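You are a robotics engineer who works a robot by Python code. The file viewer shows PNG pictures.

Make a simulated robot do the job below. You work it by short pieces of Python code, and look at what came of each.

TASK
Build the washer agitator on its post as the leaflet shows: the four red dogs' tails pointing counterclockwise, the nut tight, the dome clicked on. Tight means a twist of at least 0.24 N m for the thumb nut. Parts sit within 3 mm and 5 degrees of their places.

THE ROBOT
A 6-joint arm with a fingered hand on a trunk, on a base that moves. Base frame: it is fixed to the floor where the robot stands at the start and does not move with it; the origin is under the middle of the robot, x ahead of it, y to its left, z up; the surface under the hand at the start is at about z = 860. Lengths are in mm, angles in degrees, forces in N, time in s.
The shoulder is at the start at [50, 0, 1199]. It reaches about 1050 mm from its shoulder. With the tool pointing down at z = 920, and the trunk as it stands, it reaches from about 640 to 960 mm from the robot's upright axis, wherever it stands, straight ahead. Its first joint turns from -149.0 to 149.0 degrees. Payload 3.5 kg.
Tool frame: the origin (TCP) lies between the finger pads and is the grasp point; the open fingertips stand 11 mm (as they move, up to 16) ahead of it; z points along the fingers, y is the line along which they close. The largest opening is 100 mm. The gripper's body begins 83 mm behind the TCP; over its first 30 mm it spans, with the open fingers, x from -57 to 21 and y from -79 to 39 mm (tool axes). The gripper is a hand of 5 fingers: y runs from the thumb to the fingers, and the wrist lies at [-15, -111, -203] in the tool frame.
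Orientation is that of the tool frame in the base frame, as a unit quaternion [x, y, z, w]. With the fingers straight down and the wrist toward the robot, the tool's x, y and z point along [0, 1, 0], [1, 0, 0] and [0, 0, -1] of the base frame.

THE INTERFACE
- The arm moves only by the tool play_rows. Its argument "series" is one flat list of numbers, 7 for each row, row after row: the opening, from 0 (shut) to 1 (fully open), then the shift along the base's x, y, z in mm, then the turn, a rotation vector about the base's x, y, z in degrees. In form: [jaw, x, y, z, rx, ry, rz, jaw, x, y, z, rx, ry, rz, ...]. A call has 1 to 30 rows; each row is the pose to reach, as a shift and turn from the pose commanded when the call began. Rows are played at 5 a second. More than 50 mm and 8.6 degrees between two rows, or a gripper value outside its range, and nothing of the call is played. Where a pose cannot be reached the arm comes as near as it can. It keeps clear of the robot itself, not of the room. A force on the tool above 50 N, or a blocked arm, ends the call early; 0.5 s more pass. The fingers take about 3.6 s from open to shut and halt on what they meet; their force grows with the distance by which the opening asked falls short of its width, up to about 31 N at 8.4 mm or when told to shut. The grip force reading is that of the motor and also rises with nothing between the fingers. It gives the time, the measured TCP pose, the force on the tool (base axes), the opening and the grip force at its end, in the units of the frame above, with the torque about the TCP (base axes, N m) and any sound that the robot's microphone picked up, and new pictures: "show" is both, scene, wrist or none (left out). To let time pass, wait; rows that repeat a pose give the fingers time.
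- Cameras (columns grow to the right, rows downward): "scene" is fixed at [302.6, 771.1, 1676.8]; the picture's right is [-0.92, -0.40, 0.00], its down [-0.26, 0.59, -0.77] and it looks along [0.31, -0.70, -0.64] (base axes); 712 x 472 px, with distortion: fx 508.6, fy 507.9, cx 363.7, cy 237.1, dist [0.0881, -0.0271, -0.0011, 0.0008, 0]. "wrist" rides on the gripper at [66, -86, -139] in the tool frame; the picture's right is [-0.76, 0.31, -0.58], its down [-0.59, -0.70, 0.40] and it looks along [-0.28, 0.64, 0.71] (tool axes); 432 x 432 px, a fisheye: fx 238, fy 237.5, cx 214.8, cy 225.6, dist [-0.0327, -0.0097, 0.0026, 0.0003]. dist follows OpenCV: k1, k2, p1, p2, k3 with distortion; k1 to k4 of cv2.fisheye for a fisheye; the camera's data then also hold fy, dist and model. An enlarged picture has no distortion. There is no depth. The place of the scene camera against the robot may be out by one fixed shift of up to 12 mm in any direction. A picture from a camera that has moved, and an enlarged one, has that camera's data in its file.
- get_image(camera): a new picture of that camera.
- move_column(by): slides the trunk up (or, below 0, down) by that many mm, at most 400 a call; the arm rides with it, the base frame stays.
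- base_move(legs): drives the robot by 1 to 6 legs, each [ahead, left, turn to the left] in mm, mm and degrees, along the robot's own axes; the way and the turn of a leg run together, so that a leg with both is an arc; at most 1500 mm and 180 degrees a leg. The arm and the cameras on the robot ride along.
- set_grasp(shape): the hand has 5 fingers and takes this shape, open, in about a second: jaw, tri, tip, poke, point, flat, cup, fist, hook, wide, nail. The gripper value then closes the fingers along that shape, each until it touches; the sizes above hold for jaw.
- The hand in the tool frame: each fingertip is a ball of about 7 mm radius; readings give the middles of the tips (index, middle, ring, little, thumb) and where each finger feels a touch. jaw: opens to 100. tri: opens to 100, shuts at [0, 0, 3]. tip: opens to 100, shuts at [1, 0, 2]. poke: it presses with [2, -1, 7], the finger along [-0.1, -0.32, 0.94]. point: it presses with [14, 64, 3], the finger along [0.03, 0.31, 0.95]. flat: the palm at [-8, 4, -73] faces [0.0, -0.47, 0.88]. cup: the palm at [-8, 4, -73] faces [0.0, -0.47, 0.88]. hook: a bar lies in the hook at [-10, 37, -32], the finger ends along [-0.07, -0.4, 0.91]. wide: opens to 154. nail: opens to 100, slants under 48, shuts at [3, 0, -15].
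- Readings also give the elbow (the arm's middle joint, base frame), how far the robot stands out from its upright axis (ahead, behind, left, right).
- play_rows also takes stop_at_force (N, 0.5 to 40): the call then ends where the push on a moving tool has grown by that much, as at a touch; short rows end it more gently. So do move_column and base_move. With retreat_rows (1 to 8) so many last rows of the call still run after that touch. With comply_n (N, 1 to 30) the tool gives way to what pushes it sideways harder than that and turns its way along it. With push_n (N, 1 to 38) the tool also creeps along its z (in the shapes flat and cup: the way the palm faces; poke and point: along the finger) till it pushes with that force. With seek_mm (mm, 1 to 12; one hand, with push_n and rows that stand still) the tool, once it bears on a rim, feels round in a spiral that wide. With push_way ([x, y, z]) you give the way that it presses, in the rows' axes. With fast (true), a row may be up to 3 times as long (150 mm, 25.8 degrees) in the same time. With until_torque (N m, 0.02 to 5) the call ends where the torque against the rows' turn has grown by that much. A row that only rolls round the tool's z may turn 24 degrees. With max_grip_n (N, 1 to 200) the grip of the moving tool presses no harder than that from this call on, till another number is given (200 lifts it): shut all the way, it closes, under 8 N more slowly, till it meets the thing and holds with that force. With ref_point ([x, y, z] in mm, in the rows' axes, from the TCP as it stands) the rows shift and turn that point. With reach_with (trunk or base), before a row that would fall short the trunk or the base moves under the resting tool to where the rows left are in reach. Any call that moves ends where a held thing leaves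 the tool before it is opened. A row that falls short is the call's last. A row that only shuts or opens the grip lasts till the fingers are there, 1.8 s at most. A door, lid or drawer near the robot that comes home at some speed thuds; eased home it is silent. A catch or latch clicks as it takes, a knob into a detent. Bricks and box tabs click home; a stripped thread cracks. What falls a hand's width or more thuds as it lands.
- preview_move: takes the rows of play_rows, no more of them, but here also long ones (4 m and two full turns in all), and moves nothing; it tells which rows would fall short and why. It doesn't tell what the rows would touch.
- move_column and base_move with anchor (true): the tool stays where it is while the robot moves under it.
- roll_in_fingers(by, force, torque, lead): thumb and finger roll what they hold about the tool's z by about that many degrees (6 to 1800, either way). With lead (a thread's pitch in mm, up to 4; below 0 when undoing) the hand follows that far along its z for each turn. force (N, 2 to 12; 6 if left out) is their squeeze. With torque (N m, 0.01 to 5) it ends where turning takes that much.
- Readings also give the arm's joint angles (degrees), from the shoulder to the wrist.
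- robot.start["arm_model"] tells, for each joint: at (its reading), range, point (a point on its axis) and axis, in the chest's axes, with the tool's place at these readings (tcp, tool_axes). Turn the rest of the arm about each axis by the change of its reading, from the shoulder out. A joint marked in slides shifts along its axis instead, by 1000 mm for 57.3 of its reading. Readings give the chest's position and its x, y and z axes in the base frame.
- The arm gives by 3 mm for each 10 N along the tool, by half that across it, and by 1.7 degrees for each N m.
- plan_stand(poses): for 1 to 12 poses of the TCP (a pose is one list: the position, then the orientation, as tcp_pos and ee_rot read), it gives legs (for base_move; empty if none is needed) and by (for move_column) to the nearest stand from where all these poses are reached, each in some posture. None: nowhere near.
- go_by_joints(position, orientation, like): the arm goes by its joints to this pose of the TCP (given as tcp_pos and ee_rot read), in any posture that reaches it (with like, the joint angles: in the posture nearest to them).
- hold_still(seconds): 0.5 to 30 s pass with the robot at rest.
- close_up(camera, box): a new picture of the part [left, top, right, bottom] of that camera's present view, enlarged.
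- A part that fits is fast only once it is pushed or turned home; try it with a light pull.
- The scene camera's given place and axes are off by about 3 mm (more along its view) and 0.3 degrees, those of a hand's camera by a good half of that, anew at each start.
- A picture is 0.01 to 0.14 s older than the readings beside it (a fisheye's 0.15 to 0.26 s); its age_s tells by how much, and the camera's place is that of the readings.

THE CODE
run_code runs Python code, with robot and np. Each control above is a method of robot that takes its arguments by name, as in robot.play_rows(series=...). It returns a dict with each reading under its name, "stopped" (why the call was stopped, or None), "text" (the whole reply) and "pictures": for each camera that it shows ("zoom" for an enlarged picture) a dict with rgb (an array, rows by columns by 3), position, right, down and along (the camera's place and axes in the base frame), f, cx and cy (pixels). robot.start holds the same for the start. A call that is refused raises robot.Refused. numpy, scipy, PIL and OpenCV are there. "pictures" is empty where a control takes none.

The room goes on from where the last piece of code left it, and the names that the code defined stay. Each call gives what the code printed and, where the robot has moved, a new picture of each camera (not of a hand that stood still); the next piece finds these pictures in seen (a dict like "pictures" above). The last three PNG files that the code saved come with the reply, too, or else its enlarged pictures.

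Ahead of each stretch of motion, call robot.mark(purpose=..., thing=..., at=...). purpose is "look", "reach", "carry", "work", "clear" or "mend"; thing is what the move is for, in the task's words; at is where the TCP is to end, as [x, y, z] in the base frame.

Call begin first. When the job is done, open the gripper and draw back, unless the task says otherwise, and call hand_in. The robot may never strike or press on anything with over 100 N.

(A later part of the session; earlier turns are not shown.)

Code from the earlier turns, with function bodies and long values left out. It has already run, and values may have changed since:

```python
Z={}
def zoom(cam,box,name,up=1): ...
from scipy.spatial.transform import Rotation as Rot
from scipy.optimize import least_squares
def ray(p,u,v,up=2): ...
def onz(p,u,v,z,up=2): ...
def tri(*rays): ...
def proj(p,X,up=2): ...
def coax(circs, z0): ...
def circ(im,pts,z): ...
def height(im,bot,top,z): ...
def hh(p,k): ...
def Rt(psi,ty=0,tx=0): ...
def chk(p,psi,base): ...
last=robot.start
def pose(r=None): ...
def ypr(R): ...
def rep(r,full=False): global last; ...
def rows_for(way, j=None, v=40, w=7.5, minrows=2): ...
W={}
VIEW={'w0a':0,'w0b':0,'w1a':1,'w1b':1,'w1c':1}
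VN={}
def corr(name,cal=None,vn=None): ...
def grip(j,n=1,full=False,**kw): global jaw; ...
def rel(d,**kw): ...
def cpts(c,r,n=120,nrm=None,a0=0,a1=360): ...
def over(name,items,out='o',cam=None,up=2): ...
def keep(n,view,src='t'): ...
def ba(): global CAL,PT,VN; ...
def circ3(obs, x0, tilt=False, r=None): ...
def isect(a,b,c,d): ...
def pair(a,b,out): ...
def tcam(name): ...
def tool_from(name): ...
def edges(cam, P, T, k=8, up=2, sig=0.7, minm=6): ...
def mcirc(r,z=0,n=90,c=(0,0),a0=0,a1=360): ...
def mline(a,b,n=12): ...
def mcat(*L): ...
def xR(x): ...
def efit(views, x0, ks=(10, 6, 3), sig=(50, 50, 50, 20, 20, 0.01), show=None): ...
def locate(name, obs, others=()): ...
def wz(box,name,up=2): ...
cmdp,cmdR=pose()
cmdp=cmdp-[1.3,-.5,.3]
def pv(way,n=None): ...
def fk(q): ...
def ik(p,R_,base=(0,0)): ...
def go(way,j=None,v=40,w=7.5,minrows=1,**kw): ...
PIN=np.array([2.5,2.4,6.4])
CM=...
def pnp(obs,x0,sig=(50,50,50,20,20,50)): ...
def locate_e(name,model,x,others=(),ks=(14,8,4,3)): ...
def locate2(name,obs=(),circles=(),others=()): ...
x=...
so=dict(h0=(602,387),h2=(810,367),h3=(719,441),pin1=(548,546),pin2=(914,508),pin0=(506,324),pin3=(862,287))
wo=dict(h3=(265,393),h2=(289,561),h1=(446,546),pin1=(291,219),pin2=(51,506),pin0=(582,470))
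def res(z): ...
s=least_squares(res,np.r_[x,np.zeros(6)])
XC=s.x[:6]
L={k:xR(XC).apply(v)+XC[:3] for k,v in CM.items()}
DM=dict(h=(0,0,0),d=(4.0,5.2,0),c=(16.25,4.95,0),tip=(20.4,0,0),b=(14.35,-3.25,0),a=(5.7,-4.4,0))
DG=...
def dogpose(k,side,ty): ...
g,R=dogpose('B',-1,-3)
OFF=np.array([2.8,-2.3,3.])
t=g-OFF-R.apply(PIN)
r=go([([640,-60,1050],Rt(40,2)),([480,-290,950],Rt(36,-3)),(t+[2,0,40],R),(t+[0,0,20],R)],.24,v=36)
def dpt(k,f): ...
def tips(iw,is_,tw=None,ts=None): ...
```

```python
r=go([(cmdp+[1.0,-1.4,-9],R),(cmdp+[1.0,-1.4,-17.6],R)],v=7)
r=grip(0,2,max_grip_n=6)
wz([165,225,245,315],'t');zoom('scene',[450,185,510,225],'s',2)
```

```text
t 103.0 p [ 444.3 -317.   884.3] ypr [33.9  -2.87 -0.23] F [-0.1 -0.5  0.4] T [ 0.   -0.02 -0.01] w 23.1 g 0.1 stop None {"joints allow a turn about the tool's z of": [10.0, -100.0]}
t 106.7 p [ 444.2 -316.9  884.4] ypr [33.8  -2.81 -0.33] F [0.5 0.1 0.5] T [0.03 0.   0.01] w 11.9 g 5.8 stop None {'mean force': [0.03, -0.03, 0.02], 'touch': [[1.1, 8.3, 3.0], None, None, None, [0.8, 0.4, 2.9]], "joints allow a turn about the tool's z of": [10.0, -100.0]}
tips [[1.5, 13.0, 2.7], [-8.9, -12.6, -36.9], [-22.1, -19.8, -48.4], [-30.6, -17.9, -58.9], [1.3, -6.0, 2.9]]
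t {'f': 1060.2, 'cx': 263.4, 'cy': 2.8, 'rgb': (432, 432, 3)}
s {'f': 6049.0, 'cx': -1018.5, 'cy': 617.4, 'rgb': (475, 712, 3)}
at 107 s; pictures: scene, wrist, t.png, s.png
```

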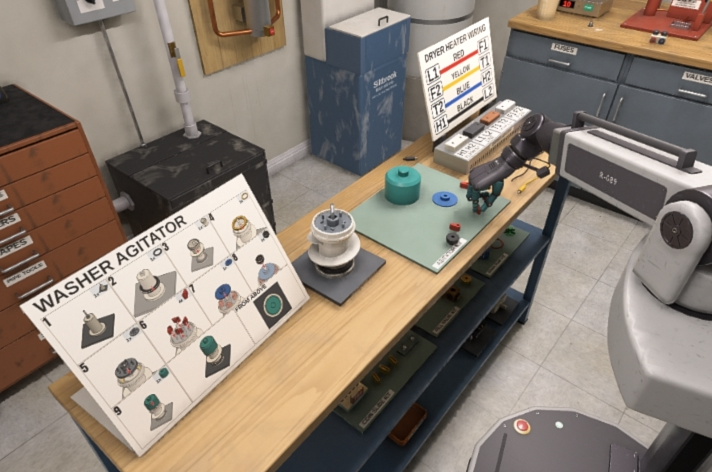

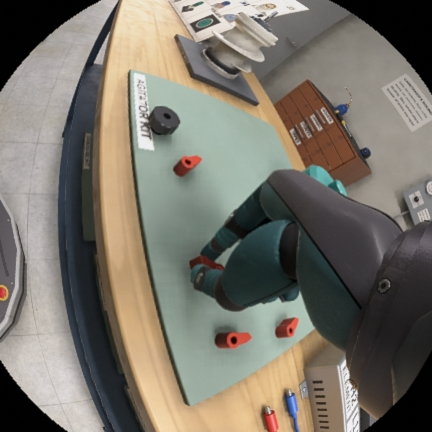

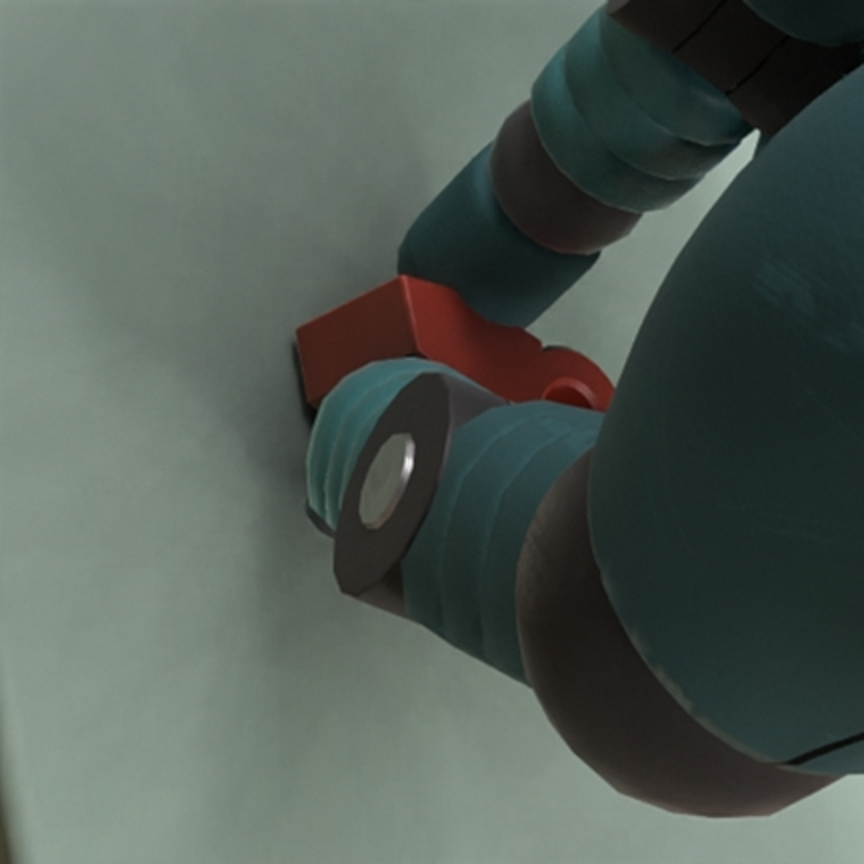

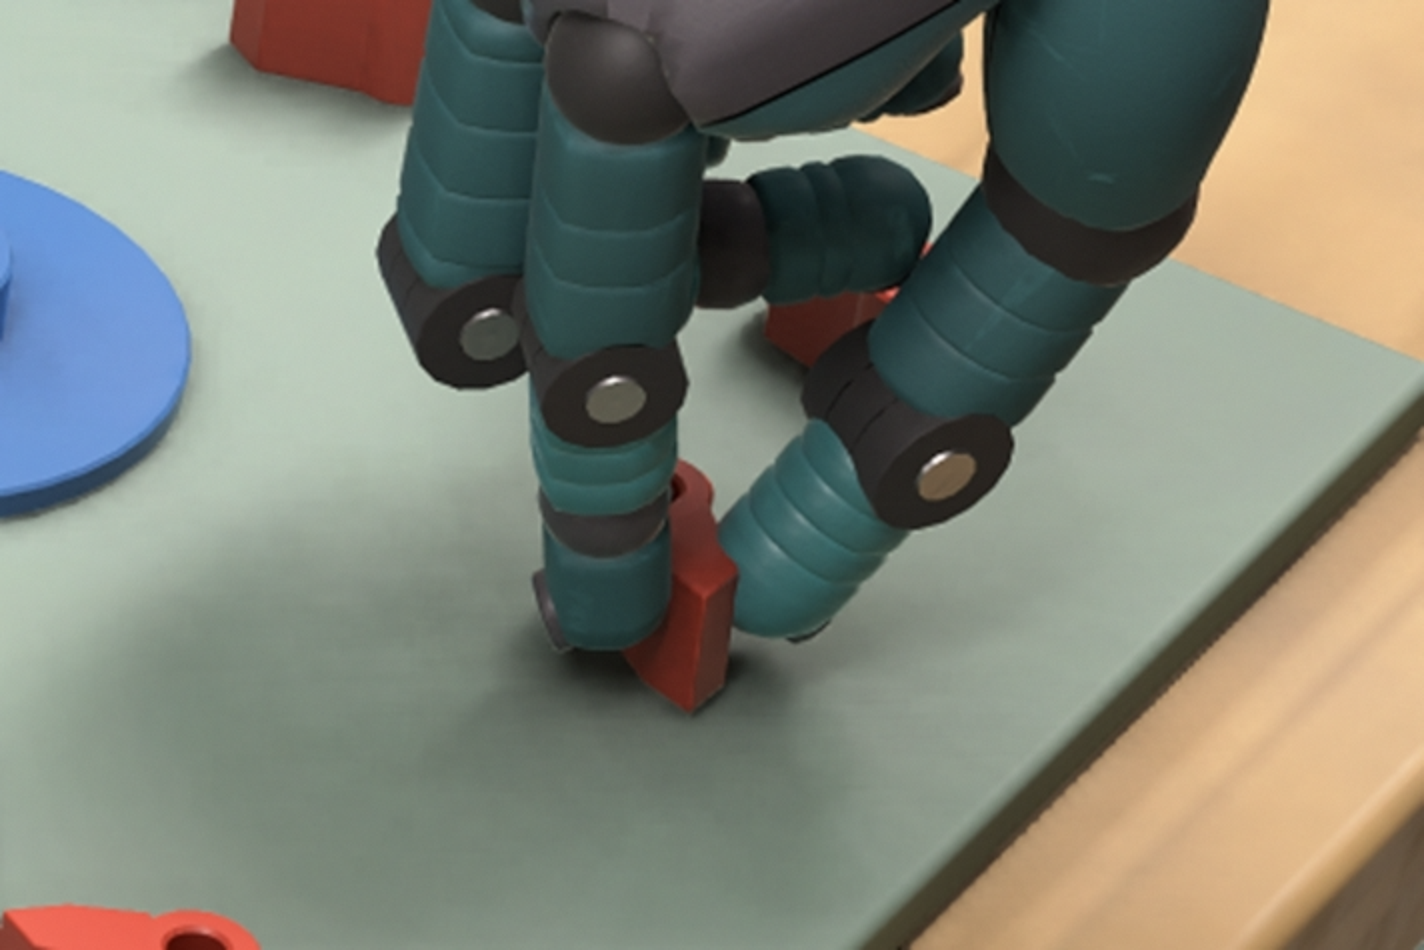

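```python
def redhole(name,X):
    # edge fit of a dog's top outline near known pose
    pass
def dogedges(full=False):
    Ls=[mcirc(3.2,-.4,n=28),mcirc(6.75,-.4,n=30,a0=60,a1=315),mline(DM['d'],DM['c']),mline(DM['c'],DM['tip'],8),mline(DM['tip'],DM['b'],8),mline(DM['b'],DM['a'],8)]
    return mcat(*Ls)
wz([205,315,305,365],'u1');wz([145,100,210,185],'u2');wz([185,245,230,290],'u3')
import os
for n in('u1','u2'):os.remove(n+'.png')
pair('u1','u2','o1')
print(proj(corr('u1'),[PT['dC'],PT['dD']]),proj(corr('u2'),[PT['dA'],PT['nut']]))
```

```text
u1 {'f': 837.5, 'cx': 39.5, 'cy': -254.5, 'rgb': (432, 432, 3)}
u2 {'f': 976.4, 'cx': 392.1, 'cy': 600.4, 'rgb': (432, 432, 3)}
u3 {'f': 1611.6, 'cx': 266.7, 'cy': -76.2, 'rgb': (432, 432, 3)}
[[241.88 369.35]
 [694.77 316.78]] [[569.71 658.23]
 [364.22 199.23]]
at 107 s; pictures: u3.png, o1.png
```

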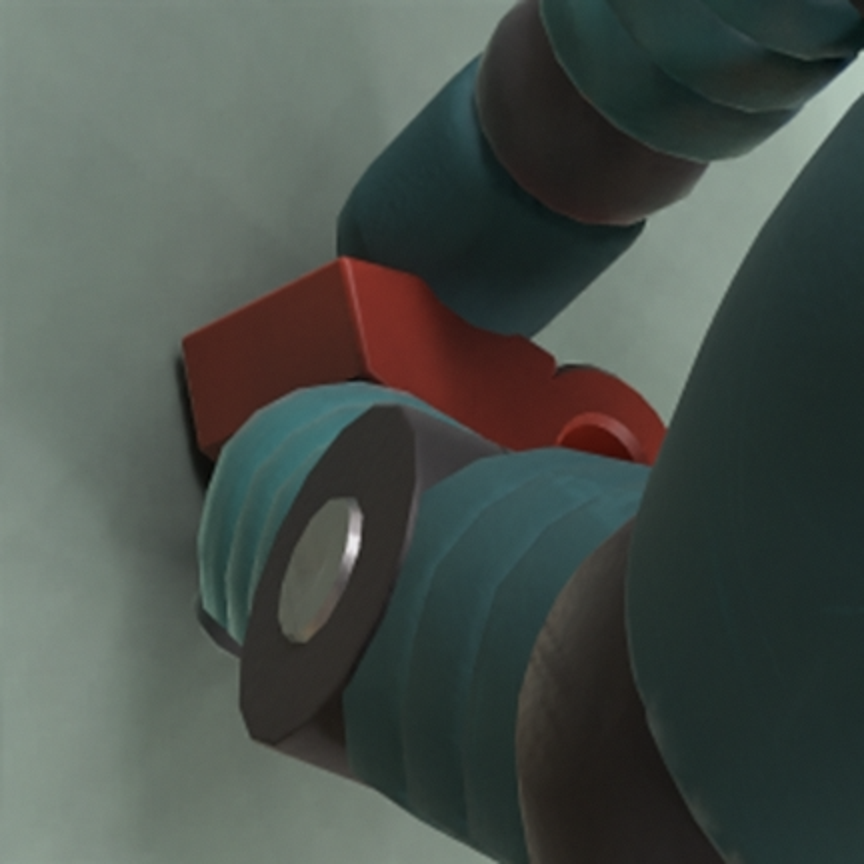

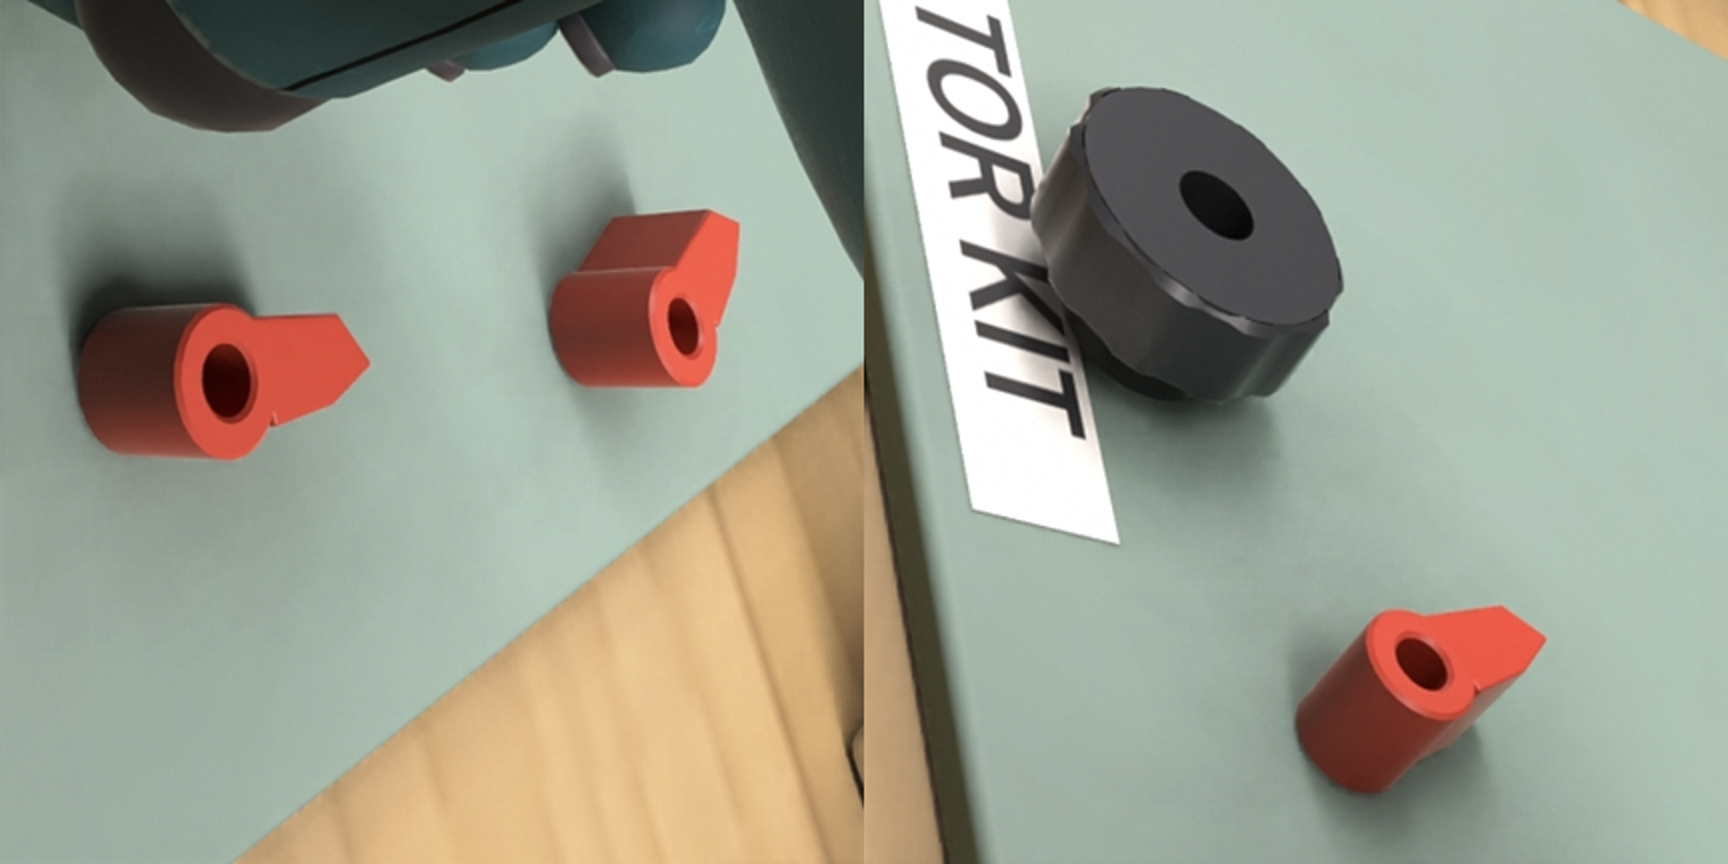

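```python
def fitobj(obs,circs,x0,sig=(50,50,50,20,20,50),lines=()):
    cams={o[0]:corr(o[0]) for o in list(obs)+list(circs)+list(lines)};x0=np.array(x0,float)
    def res(x):
        R_=xR(x);o=[]
        for n,X,q in obs:o+=list(proj(cams[n],R_.apply(X)+x[:3])[0]-q)
        for n,c,rr,pts in circs:
            Q=proj(cams[n],R_.apply(cpts(c,rr,180))+x[:3]);Tn=np.roll(Q,-1,0)-np.roll(Q,1,0);Tn/=np.linalg.norm(Tn,axis=1)[:,None]
            for q in pts:
                i=np.linalg.norm(Q-q,axis=1).argmin();d=q-Q[i];o.append(d[0]*Tn[i,1]-d[1]*Tn[i,0])
        for n,A,B,pts in lines:
            Q=proj(cams[n],R_.apply([A,B])+x[:3]);t_=Q[1]-Q[0];t_/=np.linalg.norm(t_)
            for q in pts: d=q-Q[0];o.append(d[0]*t_[1]-d[1]*t_[0])
        return np.r_[np.array(o)/1.5,(x-x0)/np.array(sig)]
    s=least_squares(res,x0);print('fit',s.x,'sd',np.sqrt(np.diag(np.linalg.inv(s.jac.T@s.jac))),'\nres',s.fun[:-6]*1.5);return s.x
def dogwire(x):
    P=dogedges()[0];P2=P.copy();P2[:,2]=-15+abs(P[:,2]);return [xR(x).apply(P)+x[:3],xR(x).apply(P2)+x[:3]]
locate2('u3',[('u1',PT['dC'],(227,381)),('u1',PT['dD'],(684,327)),('u2',PT['dA'],(1421-864,663)),('u2',PT['nut'],(1216-864,205))],others=('u1','u2','t'))
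x=fitobj([('u3',DM[f],q) for f,q in dict(tip=(343,256),tipb=(181,341),cb=(198,447),c=(369,376),b=(418,276),a=(556,360)).items()]+[('s',DM[f],q) for f,q in dict(tip=(706,597),c=(738,572),tipb=(692,713),cb=(725,686)).items()],
 [('u3',(0,0,0),3.6,[(556,440),(595,411),(635,435)]),('u3',(0,0,-.4),6.75,[(600,370),(645,400)]),('s',(0,0,-.4),6.75,[(714,492),(690,464)])],[456,-321,884,0,0,117])
p,R_=tool_from('u3');print('OFF',p-cmdp,ypr(R_))
HT=R_.inv().apply(x[:3]-p);HR=R_.inv()*xR(x);print(HT)
over('u3',dogwire(x),'o1');over('s',dogwire(x),'o2')
```

```text
view [ 1.3  -0.16  0.53 -0.   -0.1   0.12] [ 0.09 -0.35  0.15 -0.02 -0.06  1.15 -0.02 -0.79]
fit [ 457.83 -320.58  884.63   -0.86    2.94  121.71] sd [0.08 0.04 0.08 0.26 0.29 0.23] 
res [-6.01  1.55 -0.62 -0.83  4.02  2.78 -7.19 -3.68 17.51  3.14 -4.94 -5.08 -0.19  1.04  0.52 -2.    0.68 -3.95  0.19 -5.09  2.34 -1.99 -5.89  3.06
 -0.75 -3.38 -2.45]
OFF [ 2.13 -0.3   1.09] [33.75 -2.77 -0.41]
[-8.98  7.08  2.67]
at 107 s; pictures: o1.png, o2.png
```

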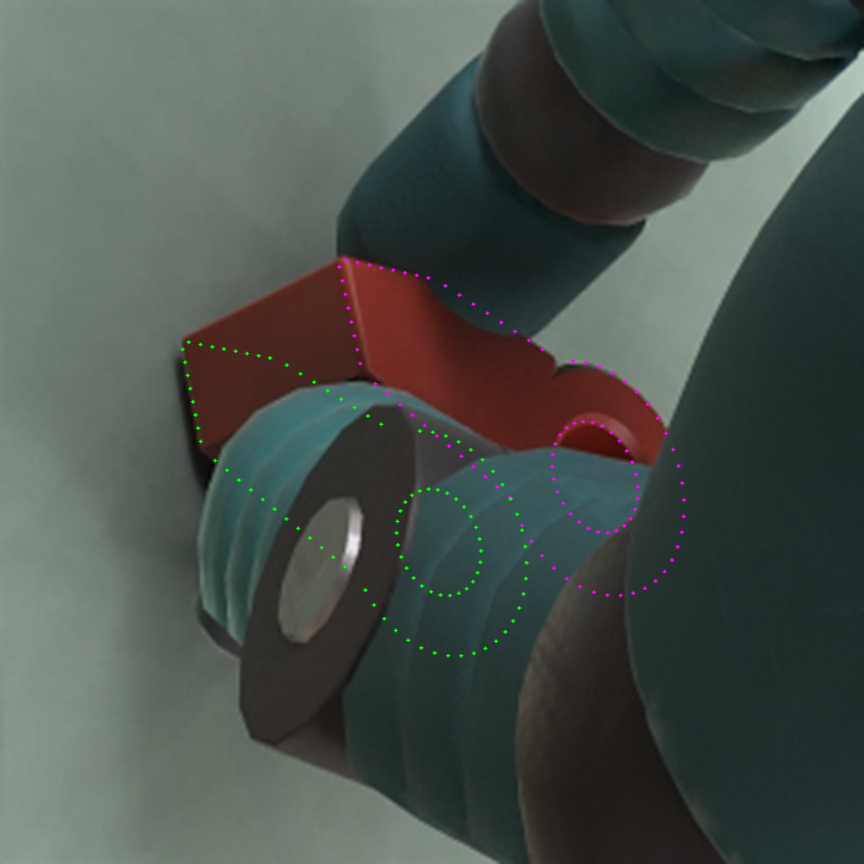

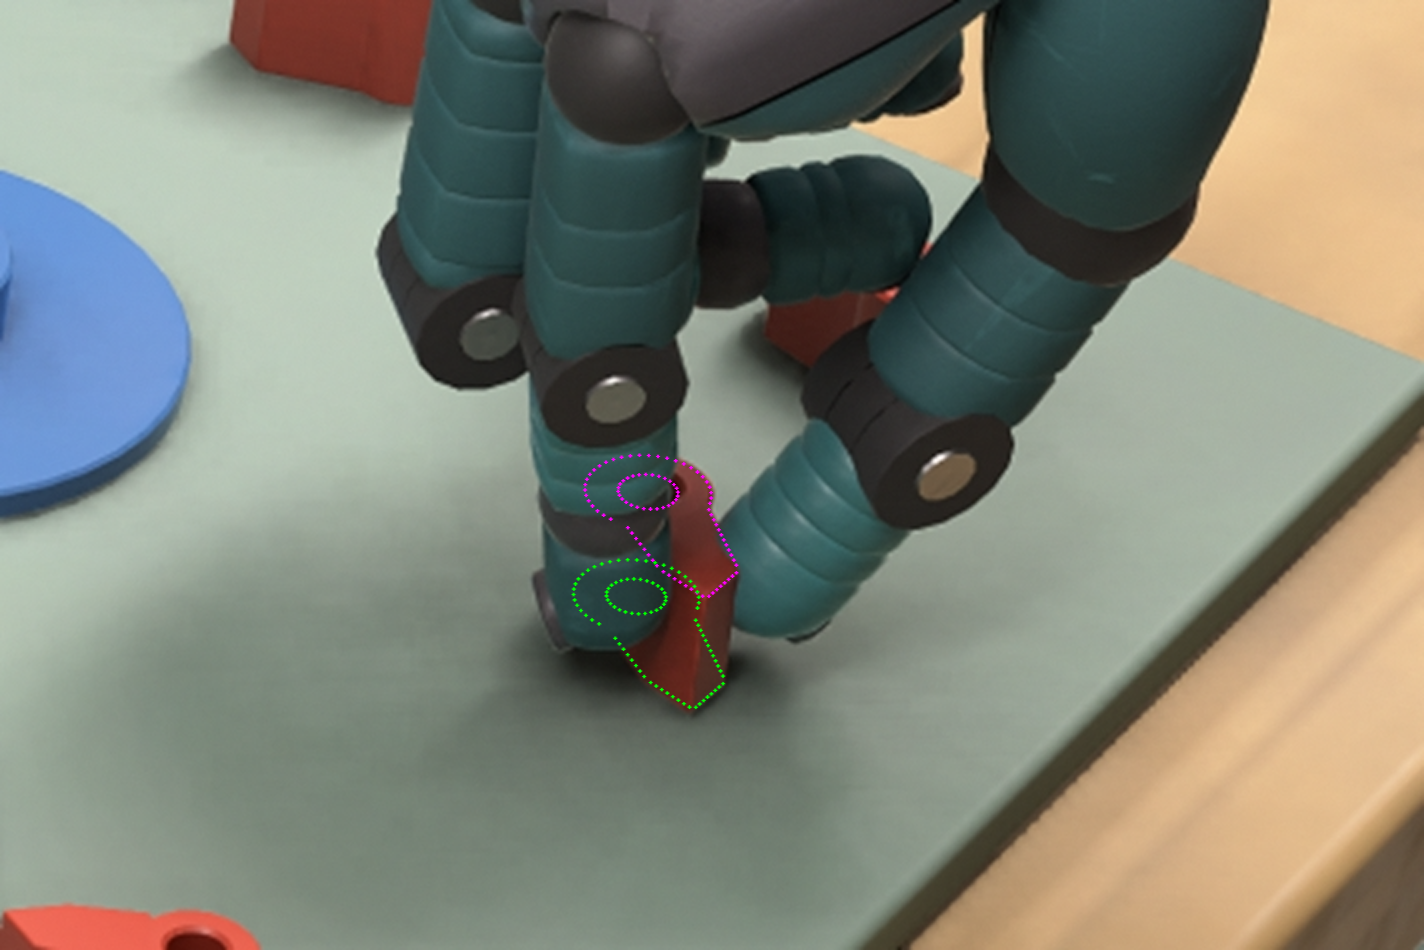

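```python
DM.update(tip=(20.4,0,-.2),c=(16.25,4.95,-.2),a=(5.7,-4.4,-.2),d=(4.0,5.2,-.2),b=(14.7,-3.2,-.2),tipb=(20.4,0,-15.3),cb=(16.25,4.95,-15.3))
x=fitobj([('u3',DM[f],q) for f,q in dict(tip=(343,256),tipb=(181,341),cb=(198,447),c=(367,376),a=(556,360)).items()]+[('s',DM[f],q) for f,q in dict(tip=(706,597),c=(738,572),tipb=(692,713),cb=(725,686)).items()],
 [('u3',(0,0,0),3.7,[(556,440),(595,411),(635,435)]),('u3',(0,0,-.4),6.75,[(600,370),(645,400)]),('s',(0,0,-.4),6.75,[(714,492),(690,464)])],x)
HT=R_.inv().apply(x[:3]-p);HR=R_.inv()*xR(x);print(HT)
Z['dB_t']=Z['u3'];W['dB_t']=W['u3']
def placepose(i,x,Rc,HT,off,gap=5):
    tail=XC[5]+90*i+76.3
    R_=Rot.from_euler('z',tail,degrees=True)*xR(x).inv()*Rc
    return L['pin%d'%i]+[0,0,15.5+gap]-off-R_.apply(HT),R_
t,R=placepose(1,x,cmdR,HT,np.array([2.3,-1.2,1.]),6);print(t,ypr(R))
robot.mark(purpose='carry',thing='red dog',at=(t-[0,0,14]).tolist())
r=go([(cmdp+[6,0,25],Rt(38,-3)),([570,-170,985],Rt(45,-3)),([650,10,1062],Rt(60,-3)),(t+[-4,3,38],R),(t,R)],v=30)
wz([175,235,245,305],'t');wz([185,245,230,290],'u3');zoom('scene',[298,198,368,245],'s',2)
```

```text
fit [ 457.84 -320.79  884.72   -0.21    3.09  121.23] sd [0.08 0.04 0.09 0.26 0.29 0.23] 
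res [-1.97  2.08  0.48 -2.25  3.74  1.64 -2.57 -2.77 -2.93 -1.86 -1.16 -0.71 -0.09 -3.1  -0.41 -4.01 -0.53 -4.5  -0.07 -2.52 -4.13  1.94 -0.41 -2.73
 -1.13]
[-9.16  6.97  2.58]
[ 689.99   45.1  1030.16] [67.78 -4.54 -2.68]
t 111.8 p [ 690.4   45.7 1028.7] ypr [67.6  -4.24 -2.82] F [-0.3 -0.2  0.4] T [ 0.    0.04 -0.01] w 3.1 g 5.7 stop None {'touch': [[1.1, 7.8, 3.5], None, None, None, [1.1, -1.1, 3.4]], "joints allow a turn about the tool's z of": [190.0, -70.0]}
t {'f': 1379.3, 'cx': 245.7, 'cy': -54.7, 'rgb': (432, 432, 3)}
u3 {'f': 1611.6, 'cx': 266.7, 'cy': -76.2, 'rgb': (432, 432, 3)}
s {'f': 5129.4, 'cx': 665.0, 'cy': 394.4, 'rgb': (475, 712, 3)}
at 112 s; pictures: scene, wrist, t.png, u3.png, s.png
```

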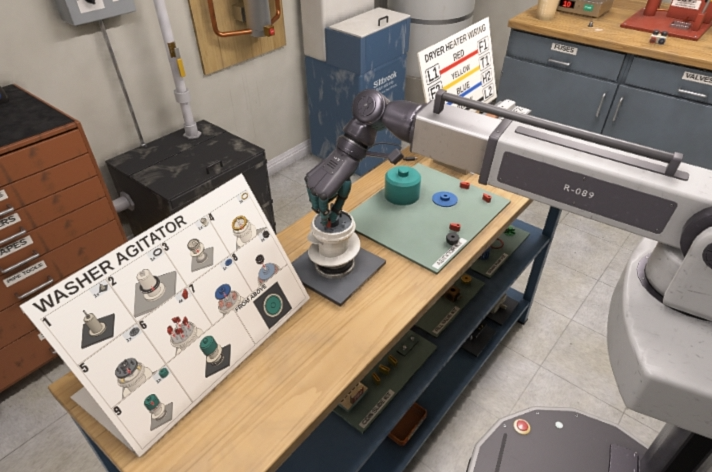

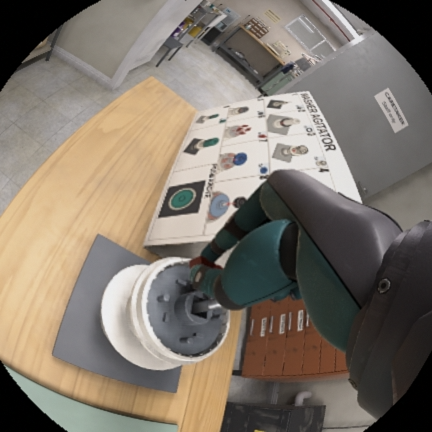

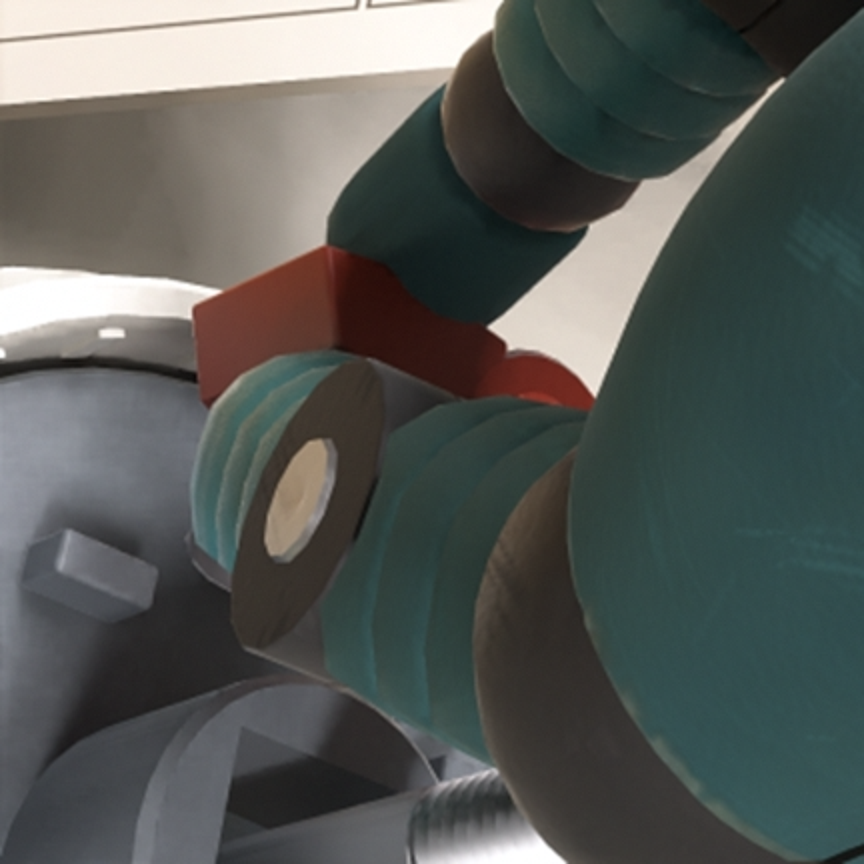

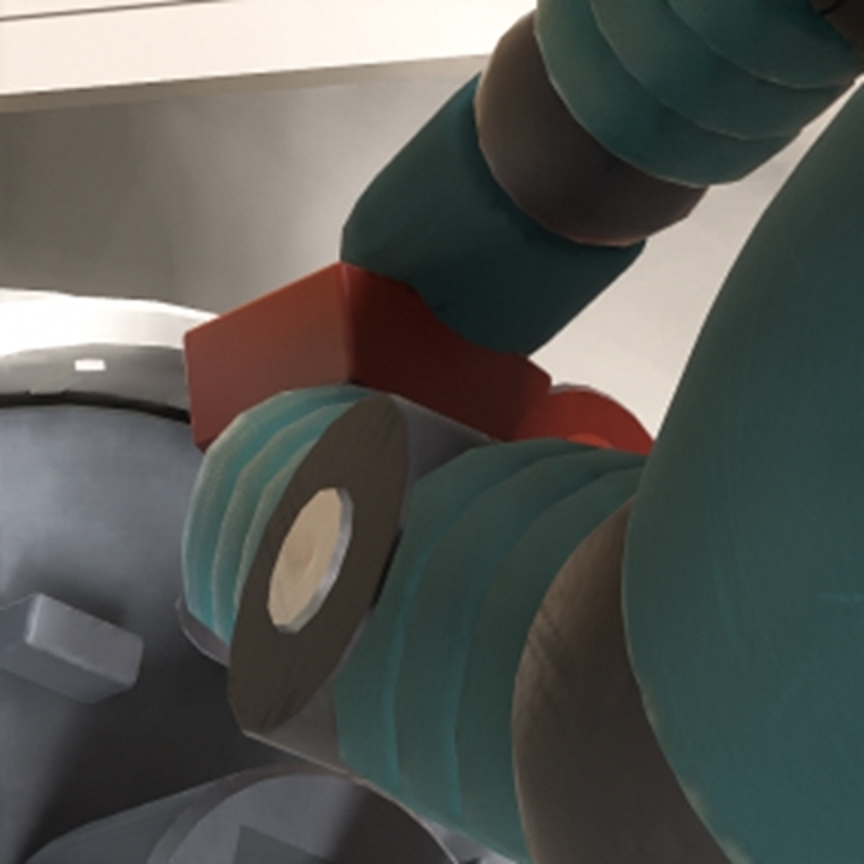

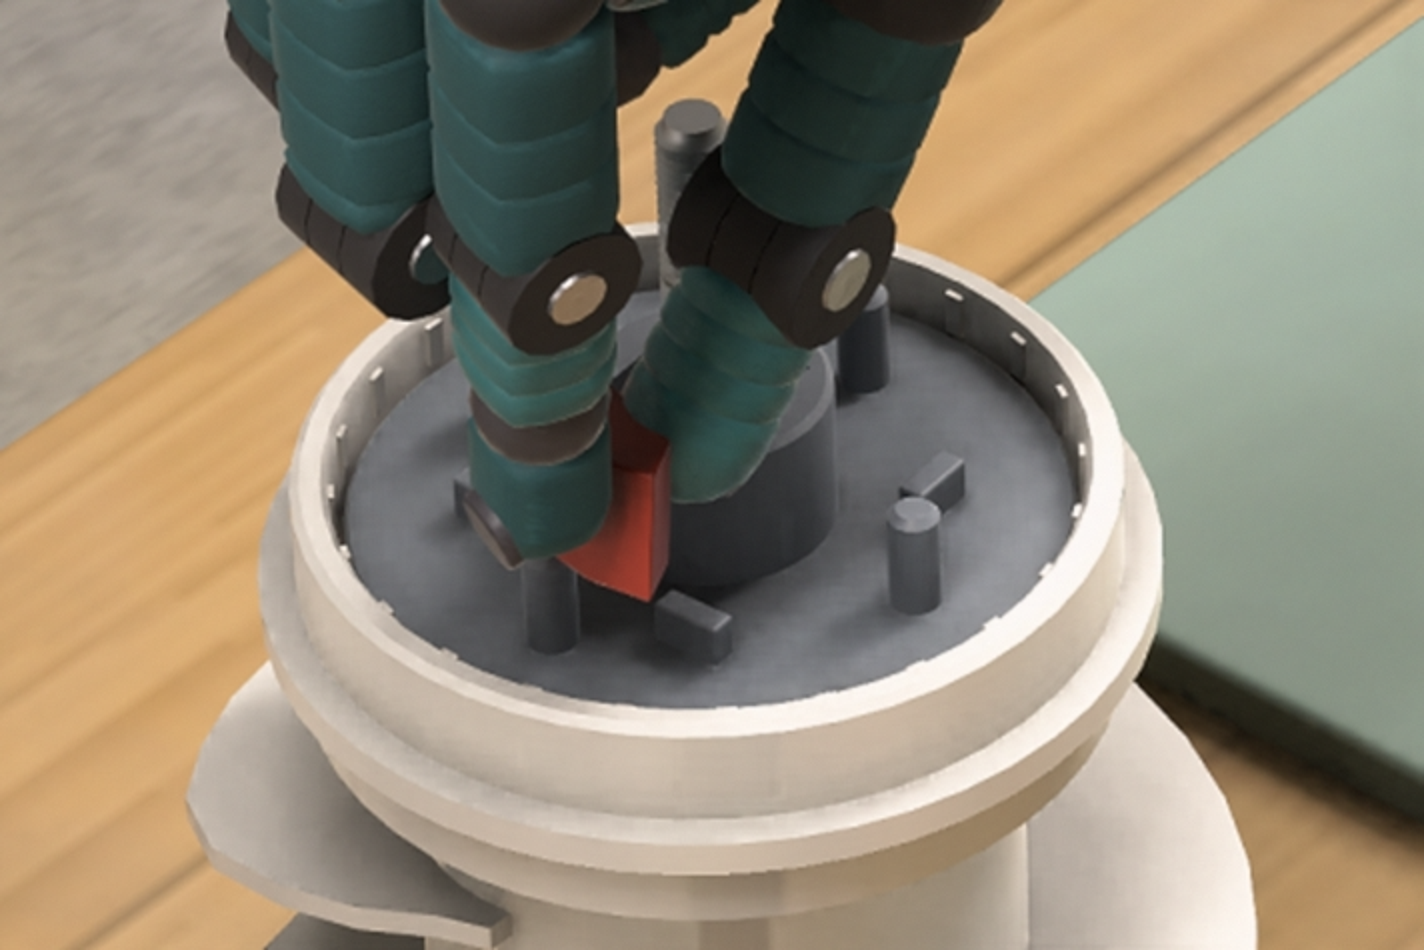

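```python
wz([140,270,230,360],'u1');zoom('scene',[312,214,348,238],'s2',2)
print({k:proj(corr('u1'),v)[0].round().tolist() for k,v in L.items()},last['fingertips'])
```

```text
u1 {'f': 890.1, 'cx': 350.4, 'cy': -169.0, 'rgb': (432, 432, 3)}
s2 {'f': 8207.0, 'cx': 899.2, 'cy': 416.8, 'rgb': (475, 712, 3)}
{'h0': [667.0, 257.0], 'h1': [645.0, 415.0], 'h2': [517.0, 370.0], 'h3': [547.0, 208.0], 'pin0': [762.0, 393.0], 'pin1': [606.0, 70.0], 'pin2': [336.0, 234.0], 'pin3': [513.0, 616.0], 'stud': [834.0, 249.0]} [[1.2, 11.6, 2.6], [-8.1, -15.4, -47.8], [-22.9, -18.7, -55.3], [-31.4, -16.7, -63.0], [2.5, -7.7, 2.8]]
at 112 s; pictures: u1.png, s2.png
```

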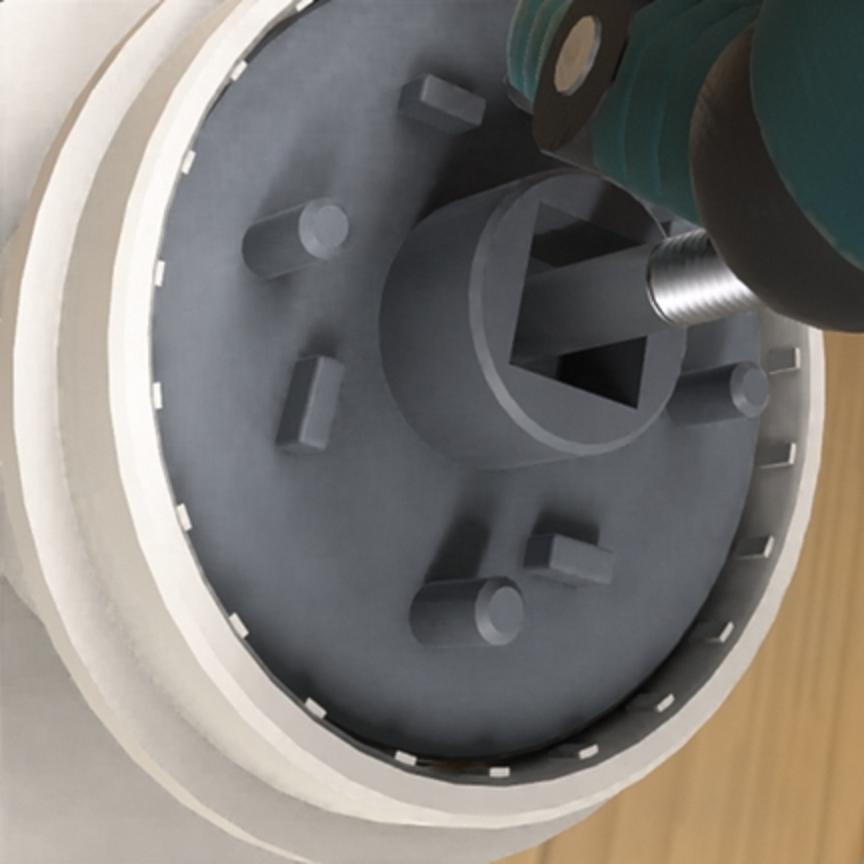

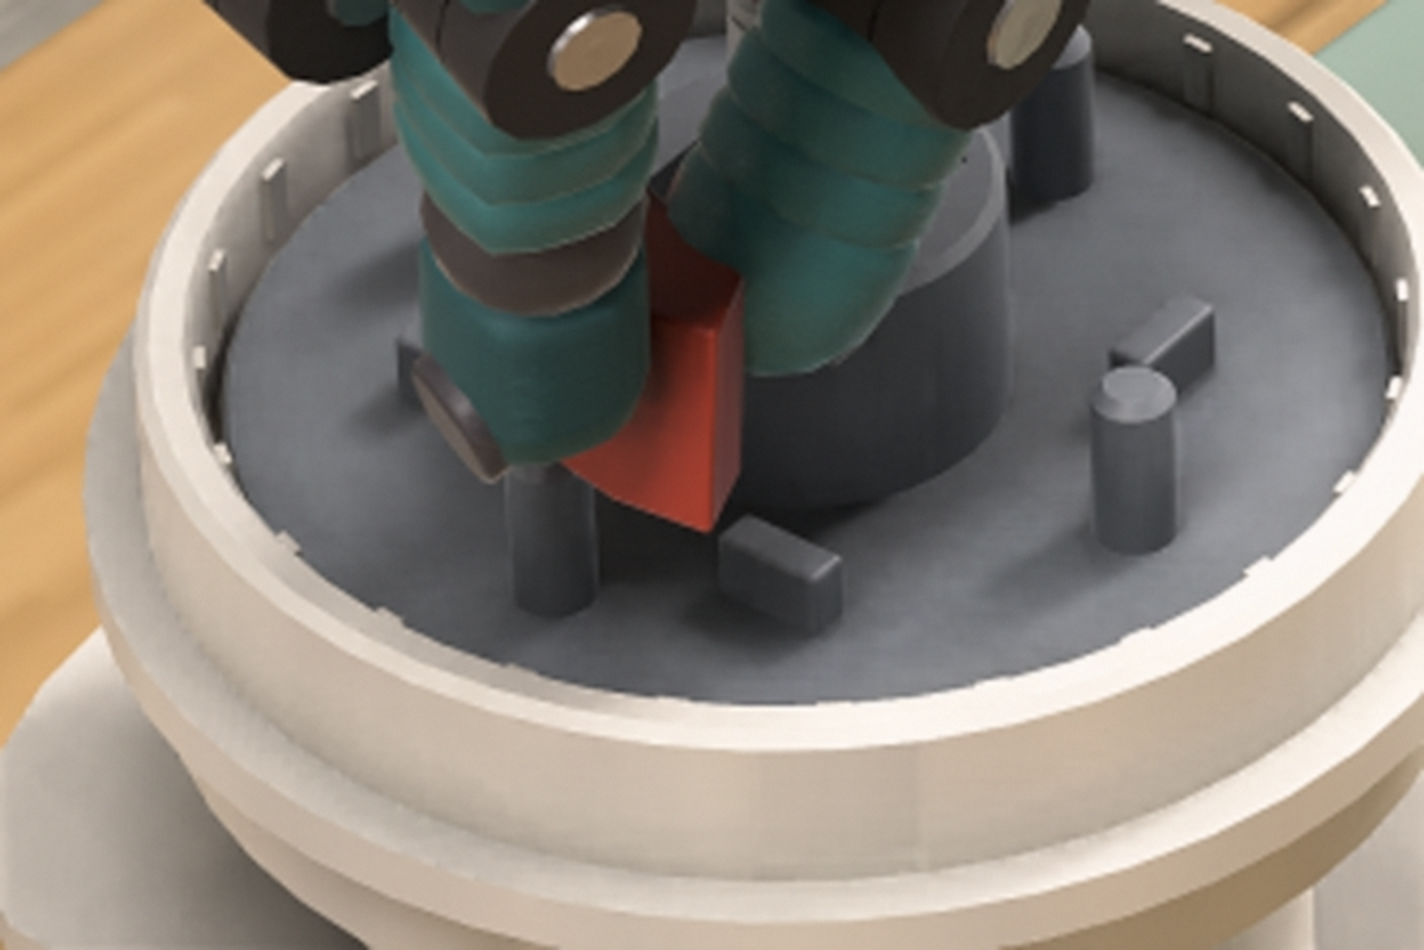

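```python
locate2('u1',[('u1',L[k],q) for k,q in dict(h1=(637,409),h2=(509,363),h3=(539,200),pin0=(754,387),pin2=(327,227),pin3=(505,609)).items()],others=('u3','t'))
p,R_=tool_from('u3');print('OFF',p-cmdp,ypr(R_),'pred',p+R_.apply(HT))
x0=np.r_[p+R_.apply(HT),0,0,158]
x=fitobj([('u3',DM[f],q) for f,q in dict(tip=(342,262),tipb=(183,334),cb=(193,442),a=(551,378)).items()]+[('s2',DM[f],q) for f,q in dict(tip=(713,329),c=(744,277),tipb=(711,533),cb=(741,476)).items()],
 [('u3',(0,0,0),3.7,[(588,433)]),('u3',(0,0,-.4),6.75,[(585,387),(635,417)])],x0,lines=[('u3',DM['tip'],DM['c'],[(353,375)])])
def report(i,x):
    b=xR(x).apply([0,0,-15.5])+x[:3];print('hole bottom - pin',b-L['pin%d'%i],'top',x[:3]-L['pin%d'%i],'yaw err',(x[5]-(XC[5]+90*i+76.3)+180)%360-180)
report(1,x);over('u3',dogwire(x),'o1');over('s2',dogwire(x)+[L['pin1'][None]],'o2')
```

```text
view [ 0.68 -0.47 -0.03 -0.01 -0.09 -0.04] [-0.1  -1.02 -0.21 -0.22 -0.27  1.42  0.75 -0.28  0.53 -0.32 -0.56  0.46]
OFF [ 3.75 -0.53  1.1 ] [67.37 -4.3  -2.85] pred [ 705.07   47.5  1029.72]
fit [ 704.35   46.11 1029.29    3.6    -0.74  151.77] sd [0.08 0.07 0.1  0.31 0.26 0.32] 
res [-5.38  2.43 -1.82 -4.87 -0.46 -1.45 -3.16 -0.85 -2.03  3.11 -6.29 -1.95 -0.24 -6.65 -3.73 -7.16 -2.92  1.25 -1.33  3.22]
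hole bottom - pin [0.94 0.19 5.69] top [ 0.74 -0.79 21.16] yaw err -3.498638539407125
at 112 s; pictures: o1.png, o2.png
```

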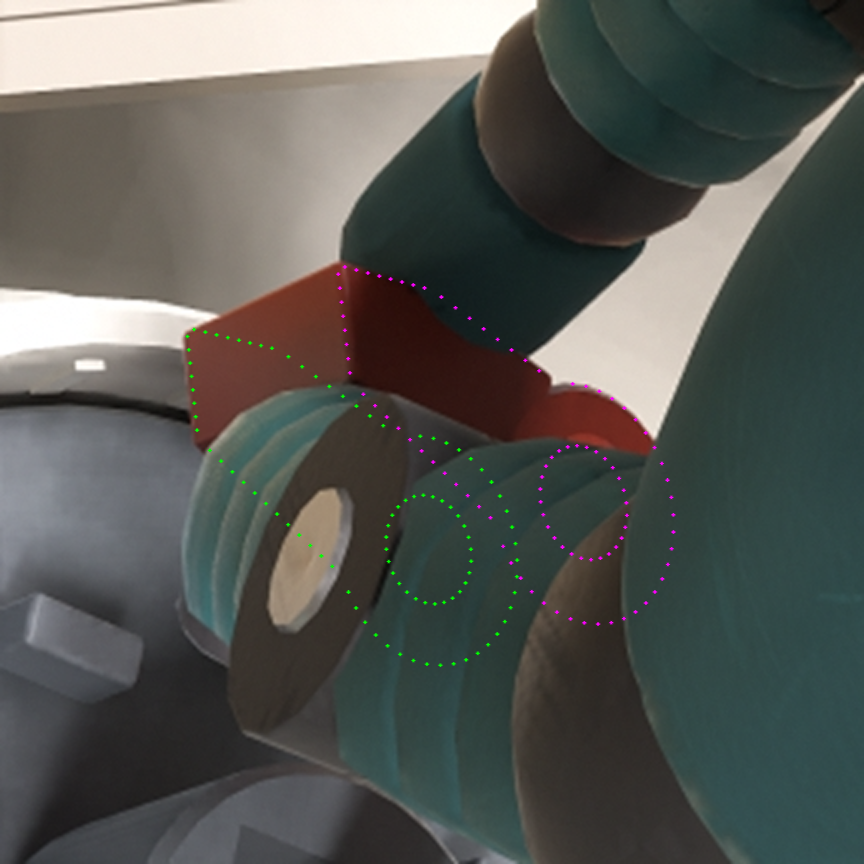

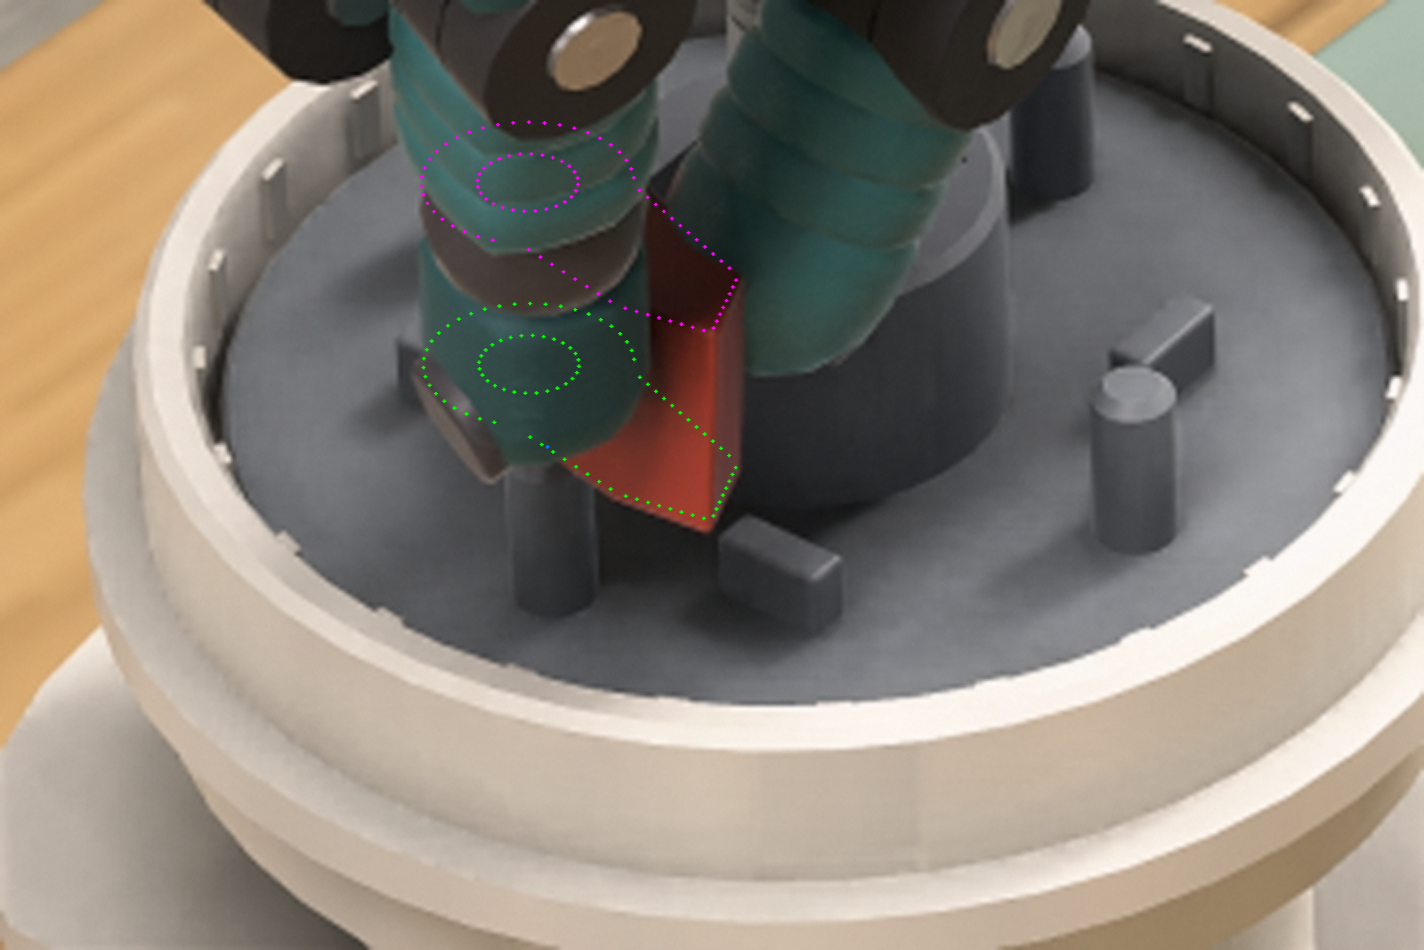

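```python
DM.update(tip=(20.45,0,-.1),c=(16.35,5.05,-.1),tipb=(20.45,0,-15.9),cb=(16.35,5.05,-15.9))
x=fitobj([('u3',DM[f],q) for f,q in dict(tip=(342,262),tipb=(183,334),cb=(193,442),a=(551,378)).items()]+[('s2',DM[f],q) for f,q in dict(tip=(713,329),c=(744,277),tipb=(711,533),cb=(741,476)).items()],
 [('u3',(0,0,0),3.7,[(588,433)]),('u3',(0,0,-.4),6.75,[(585,387),(635,417)])],x0,lines=[('u3',DM['tip'],DM['c'],[(353,375)])])
def report(i,x):
    b=xR(x).apply([0,0,-16])+x[:3];print('hole bottom - pin',b-L['pin%d'%i],'top',x[:3]-L['pin%d'%i],'yaw err',(x[5]-(XC[5]+90*i+76.3)+180)%360-180)
def align(i,x,view,gap,dy=0):
    p,R_=tool_from(view);p=p+R_.apply([2.5,2.4,2.5])
    Q=Rot.from_euler('z',XC[5]+90*i+76.3+dy,degrees=True)*xR(x).inv()
    b=xR(x).apply([0,0,-16])+x[:3];b2=p+Q.apply(b-p)
    d=L['pin%d'%i]+[0,0,gap]-b2;print('shift',d,'rot',Q.as_rotvec(degrees=True));return cmdp+d,Q*cmdR
report(1,x)
r=go(align(1,x,'u3',2),minrows=2)
r=rel([0,0,-11],v=1.5,stop_at_force=2);print(cmdp)
wz([185,245,230,290],'u3');wz([140,260,230,350],'u1');zoom('scene',[312,214,348,238],'s2',2)
```

```text
fit [ 704.19   45.9  1029.77    3.25   -1.57  150.95] sd [0.08 0.06 0.1  0.3  0.25 0.32] 
res [-3.18 -0.74 -3.49 -2.5  -4.35  1.26  0.63 -0.36 -1.9   0.62 -3.02 -5.07 -2.65 -1.95 -3.03 -3.07 -3.08  1.3   1.13  2.75]
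hole bottom - pin [ 1.02 -0.09  5.67] top [ 0.58 -0.99 21.63] yaw err -4.323987643732096
shift [-0.72  0.06 -3.42] rot [-3.31  1.45  4.32]
t 112.9 p [ 690.3   45.2 1027.4] ypr [71.89 -4.2   0.84] F [ 1.2  0.2 -0.3] T [ 0.01 -0.01  0.04] w 3.1 g 6.5 stop None {'touch': [[1.3, 8.3, 3.0], None, None, None, [0.9, -1.4, 2.2]], "joints allow a turn about the tool's z of": [190.0, -60.0]}
t 115.2 p [ 689.7   43.3 1016. ] ypr [71.89 -4.2   0.84] F [0.4 0.1 0.1] T [ 0.04  0.   -0.02] w 13.1 g 6.2 stop None {'touch': [[1.2, 7.4, 2.7], None, None, None, [-0.3, 0.5, 3.0]], "joints allow a turn about the tool's z of": [190.0, -60.0]}
[ 689.28   45.16 1015.74]
u3 {'f': 1611.6, 'cx': 266.7, 'cy': -76.2, 'rgb': (432, 432, 3)}
u1 {'f': 929.0, 'cx': 352.9, 'cy': -136.0, 'rgb': (432, 432, 3)}
s2 {'f': 8207.0, 'cx': 899.2, 'cy': 416.8, 'rgb': (475, 712, 3)}
at 115 s; pictures: scene, wrist, u3.png, u1.png, s2.png
```

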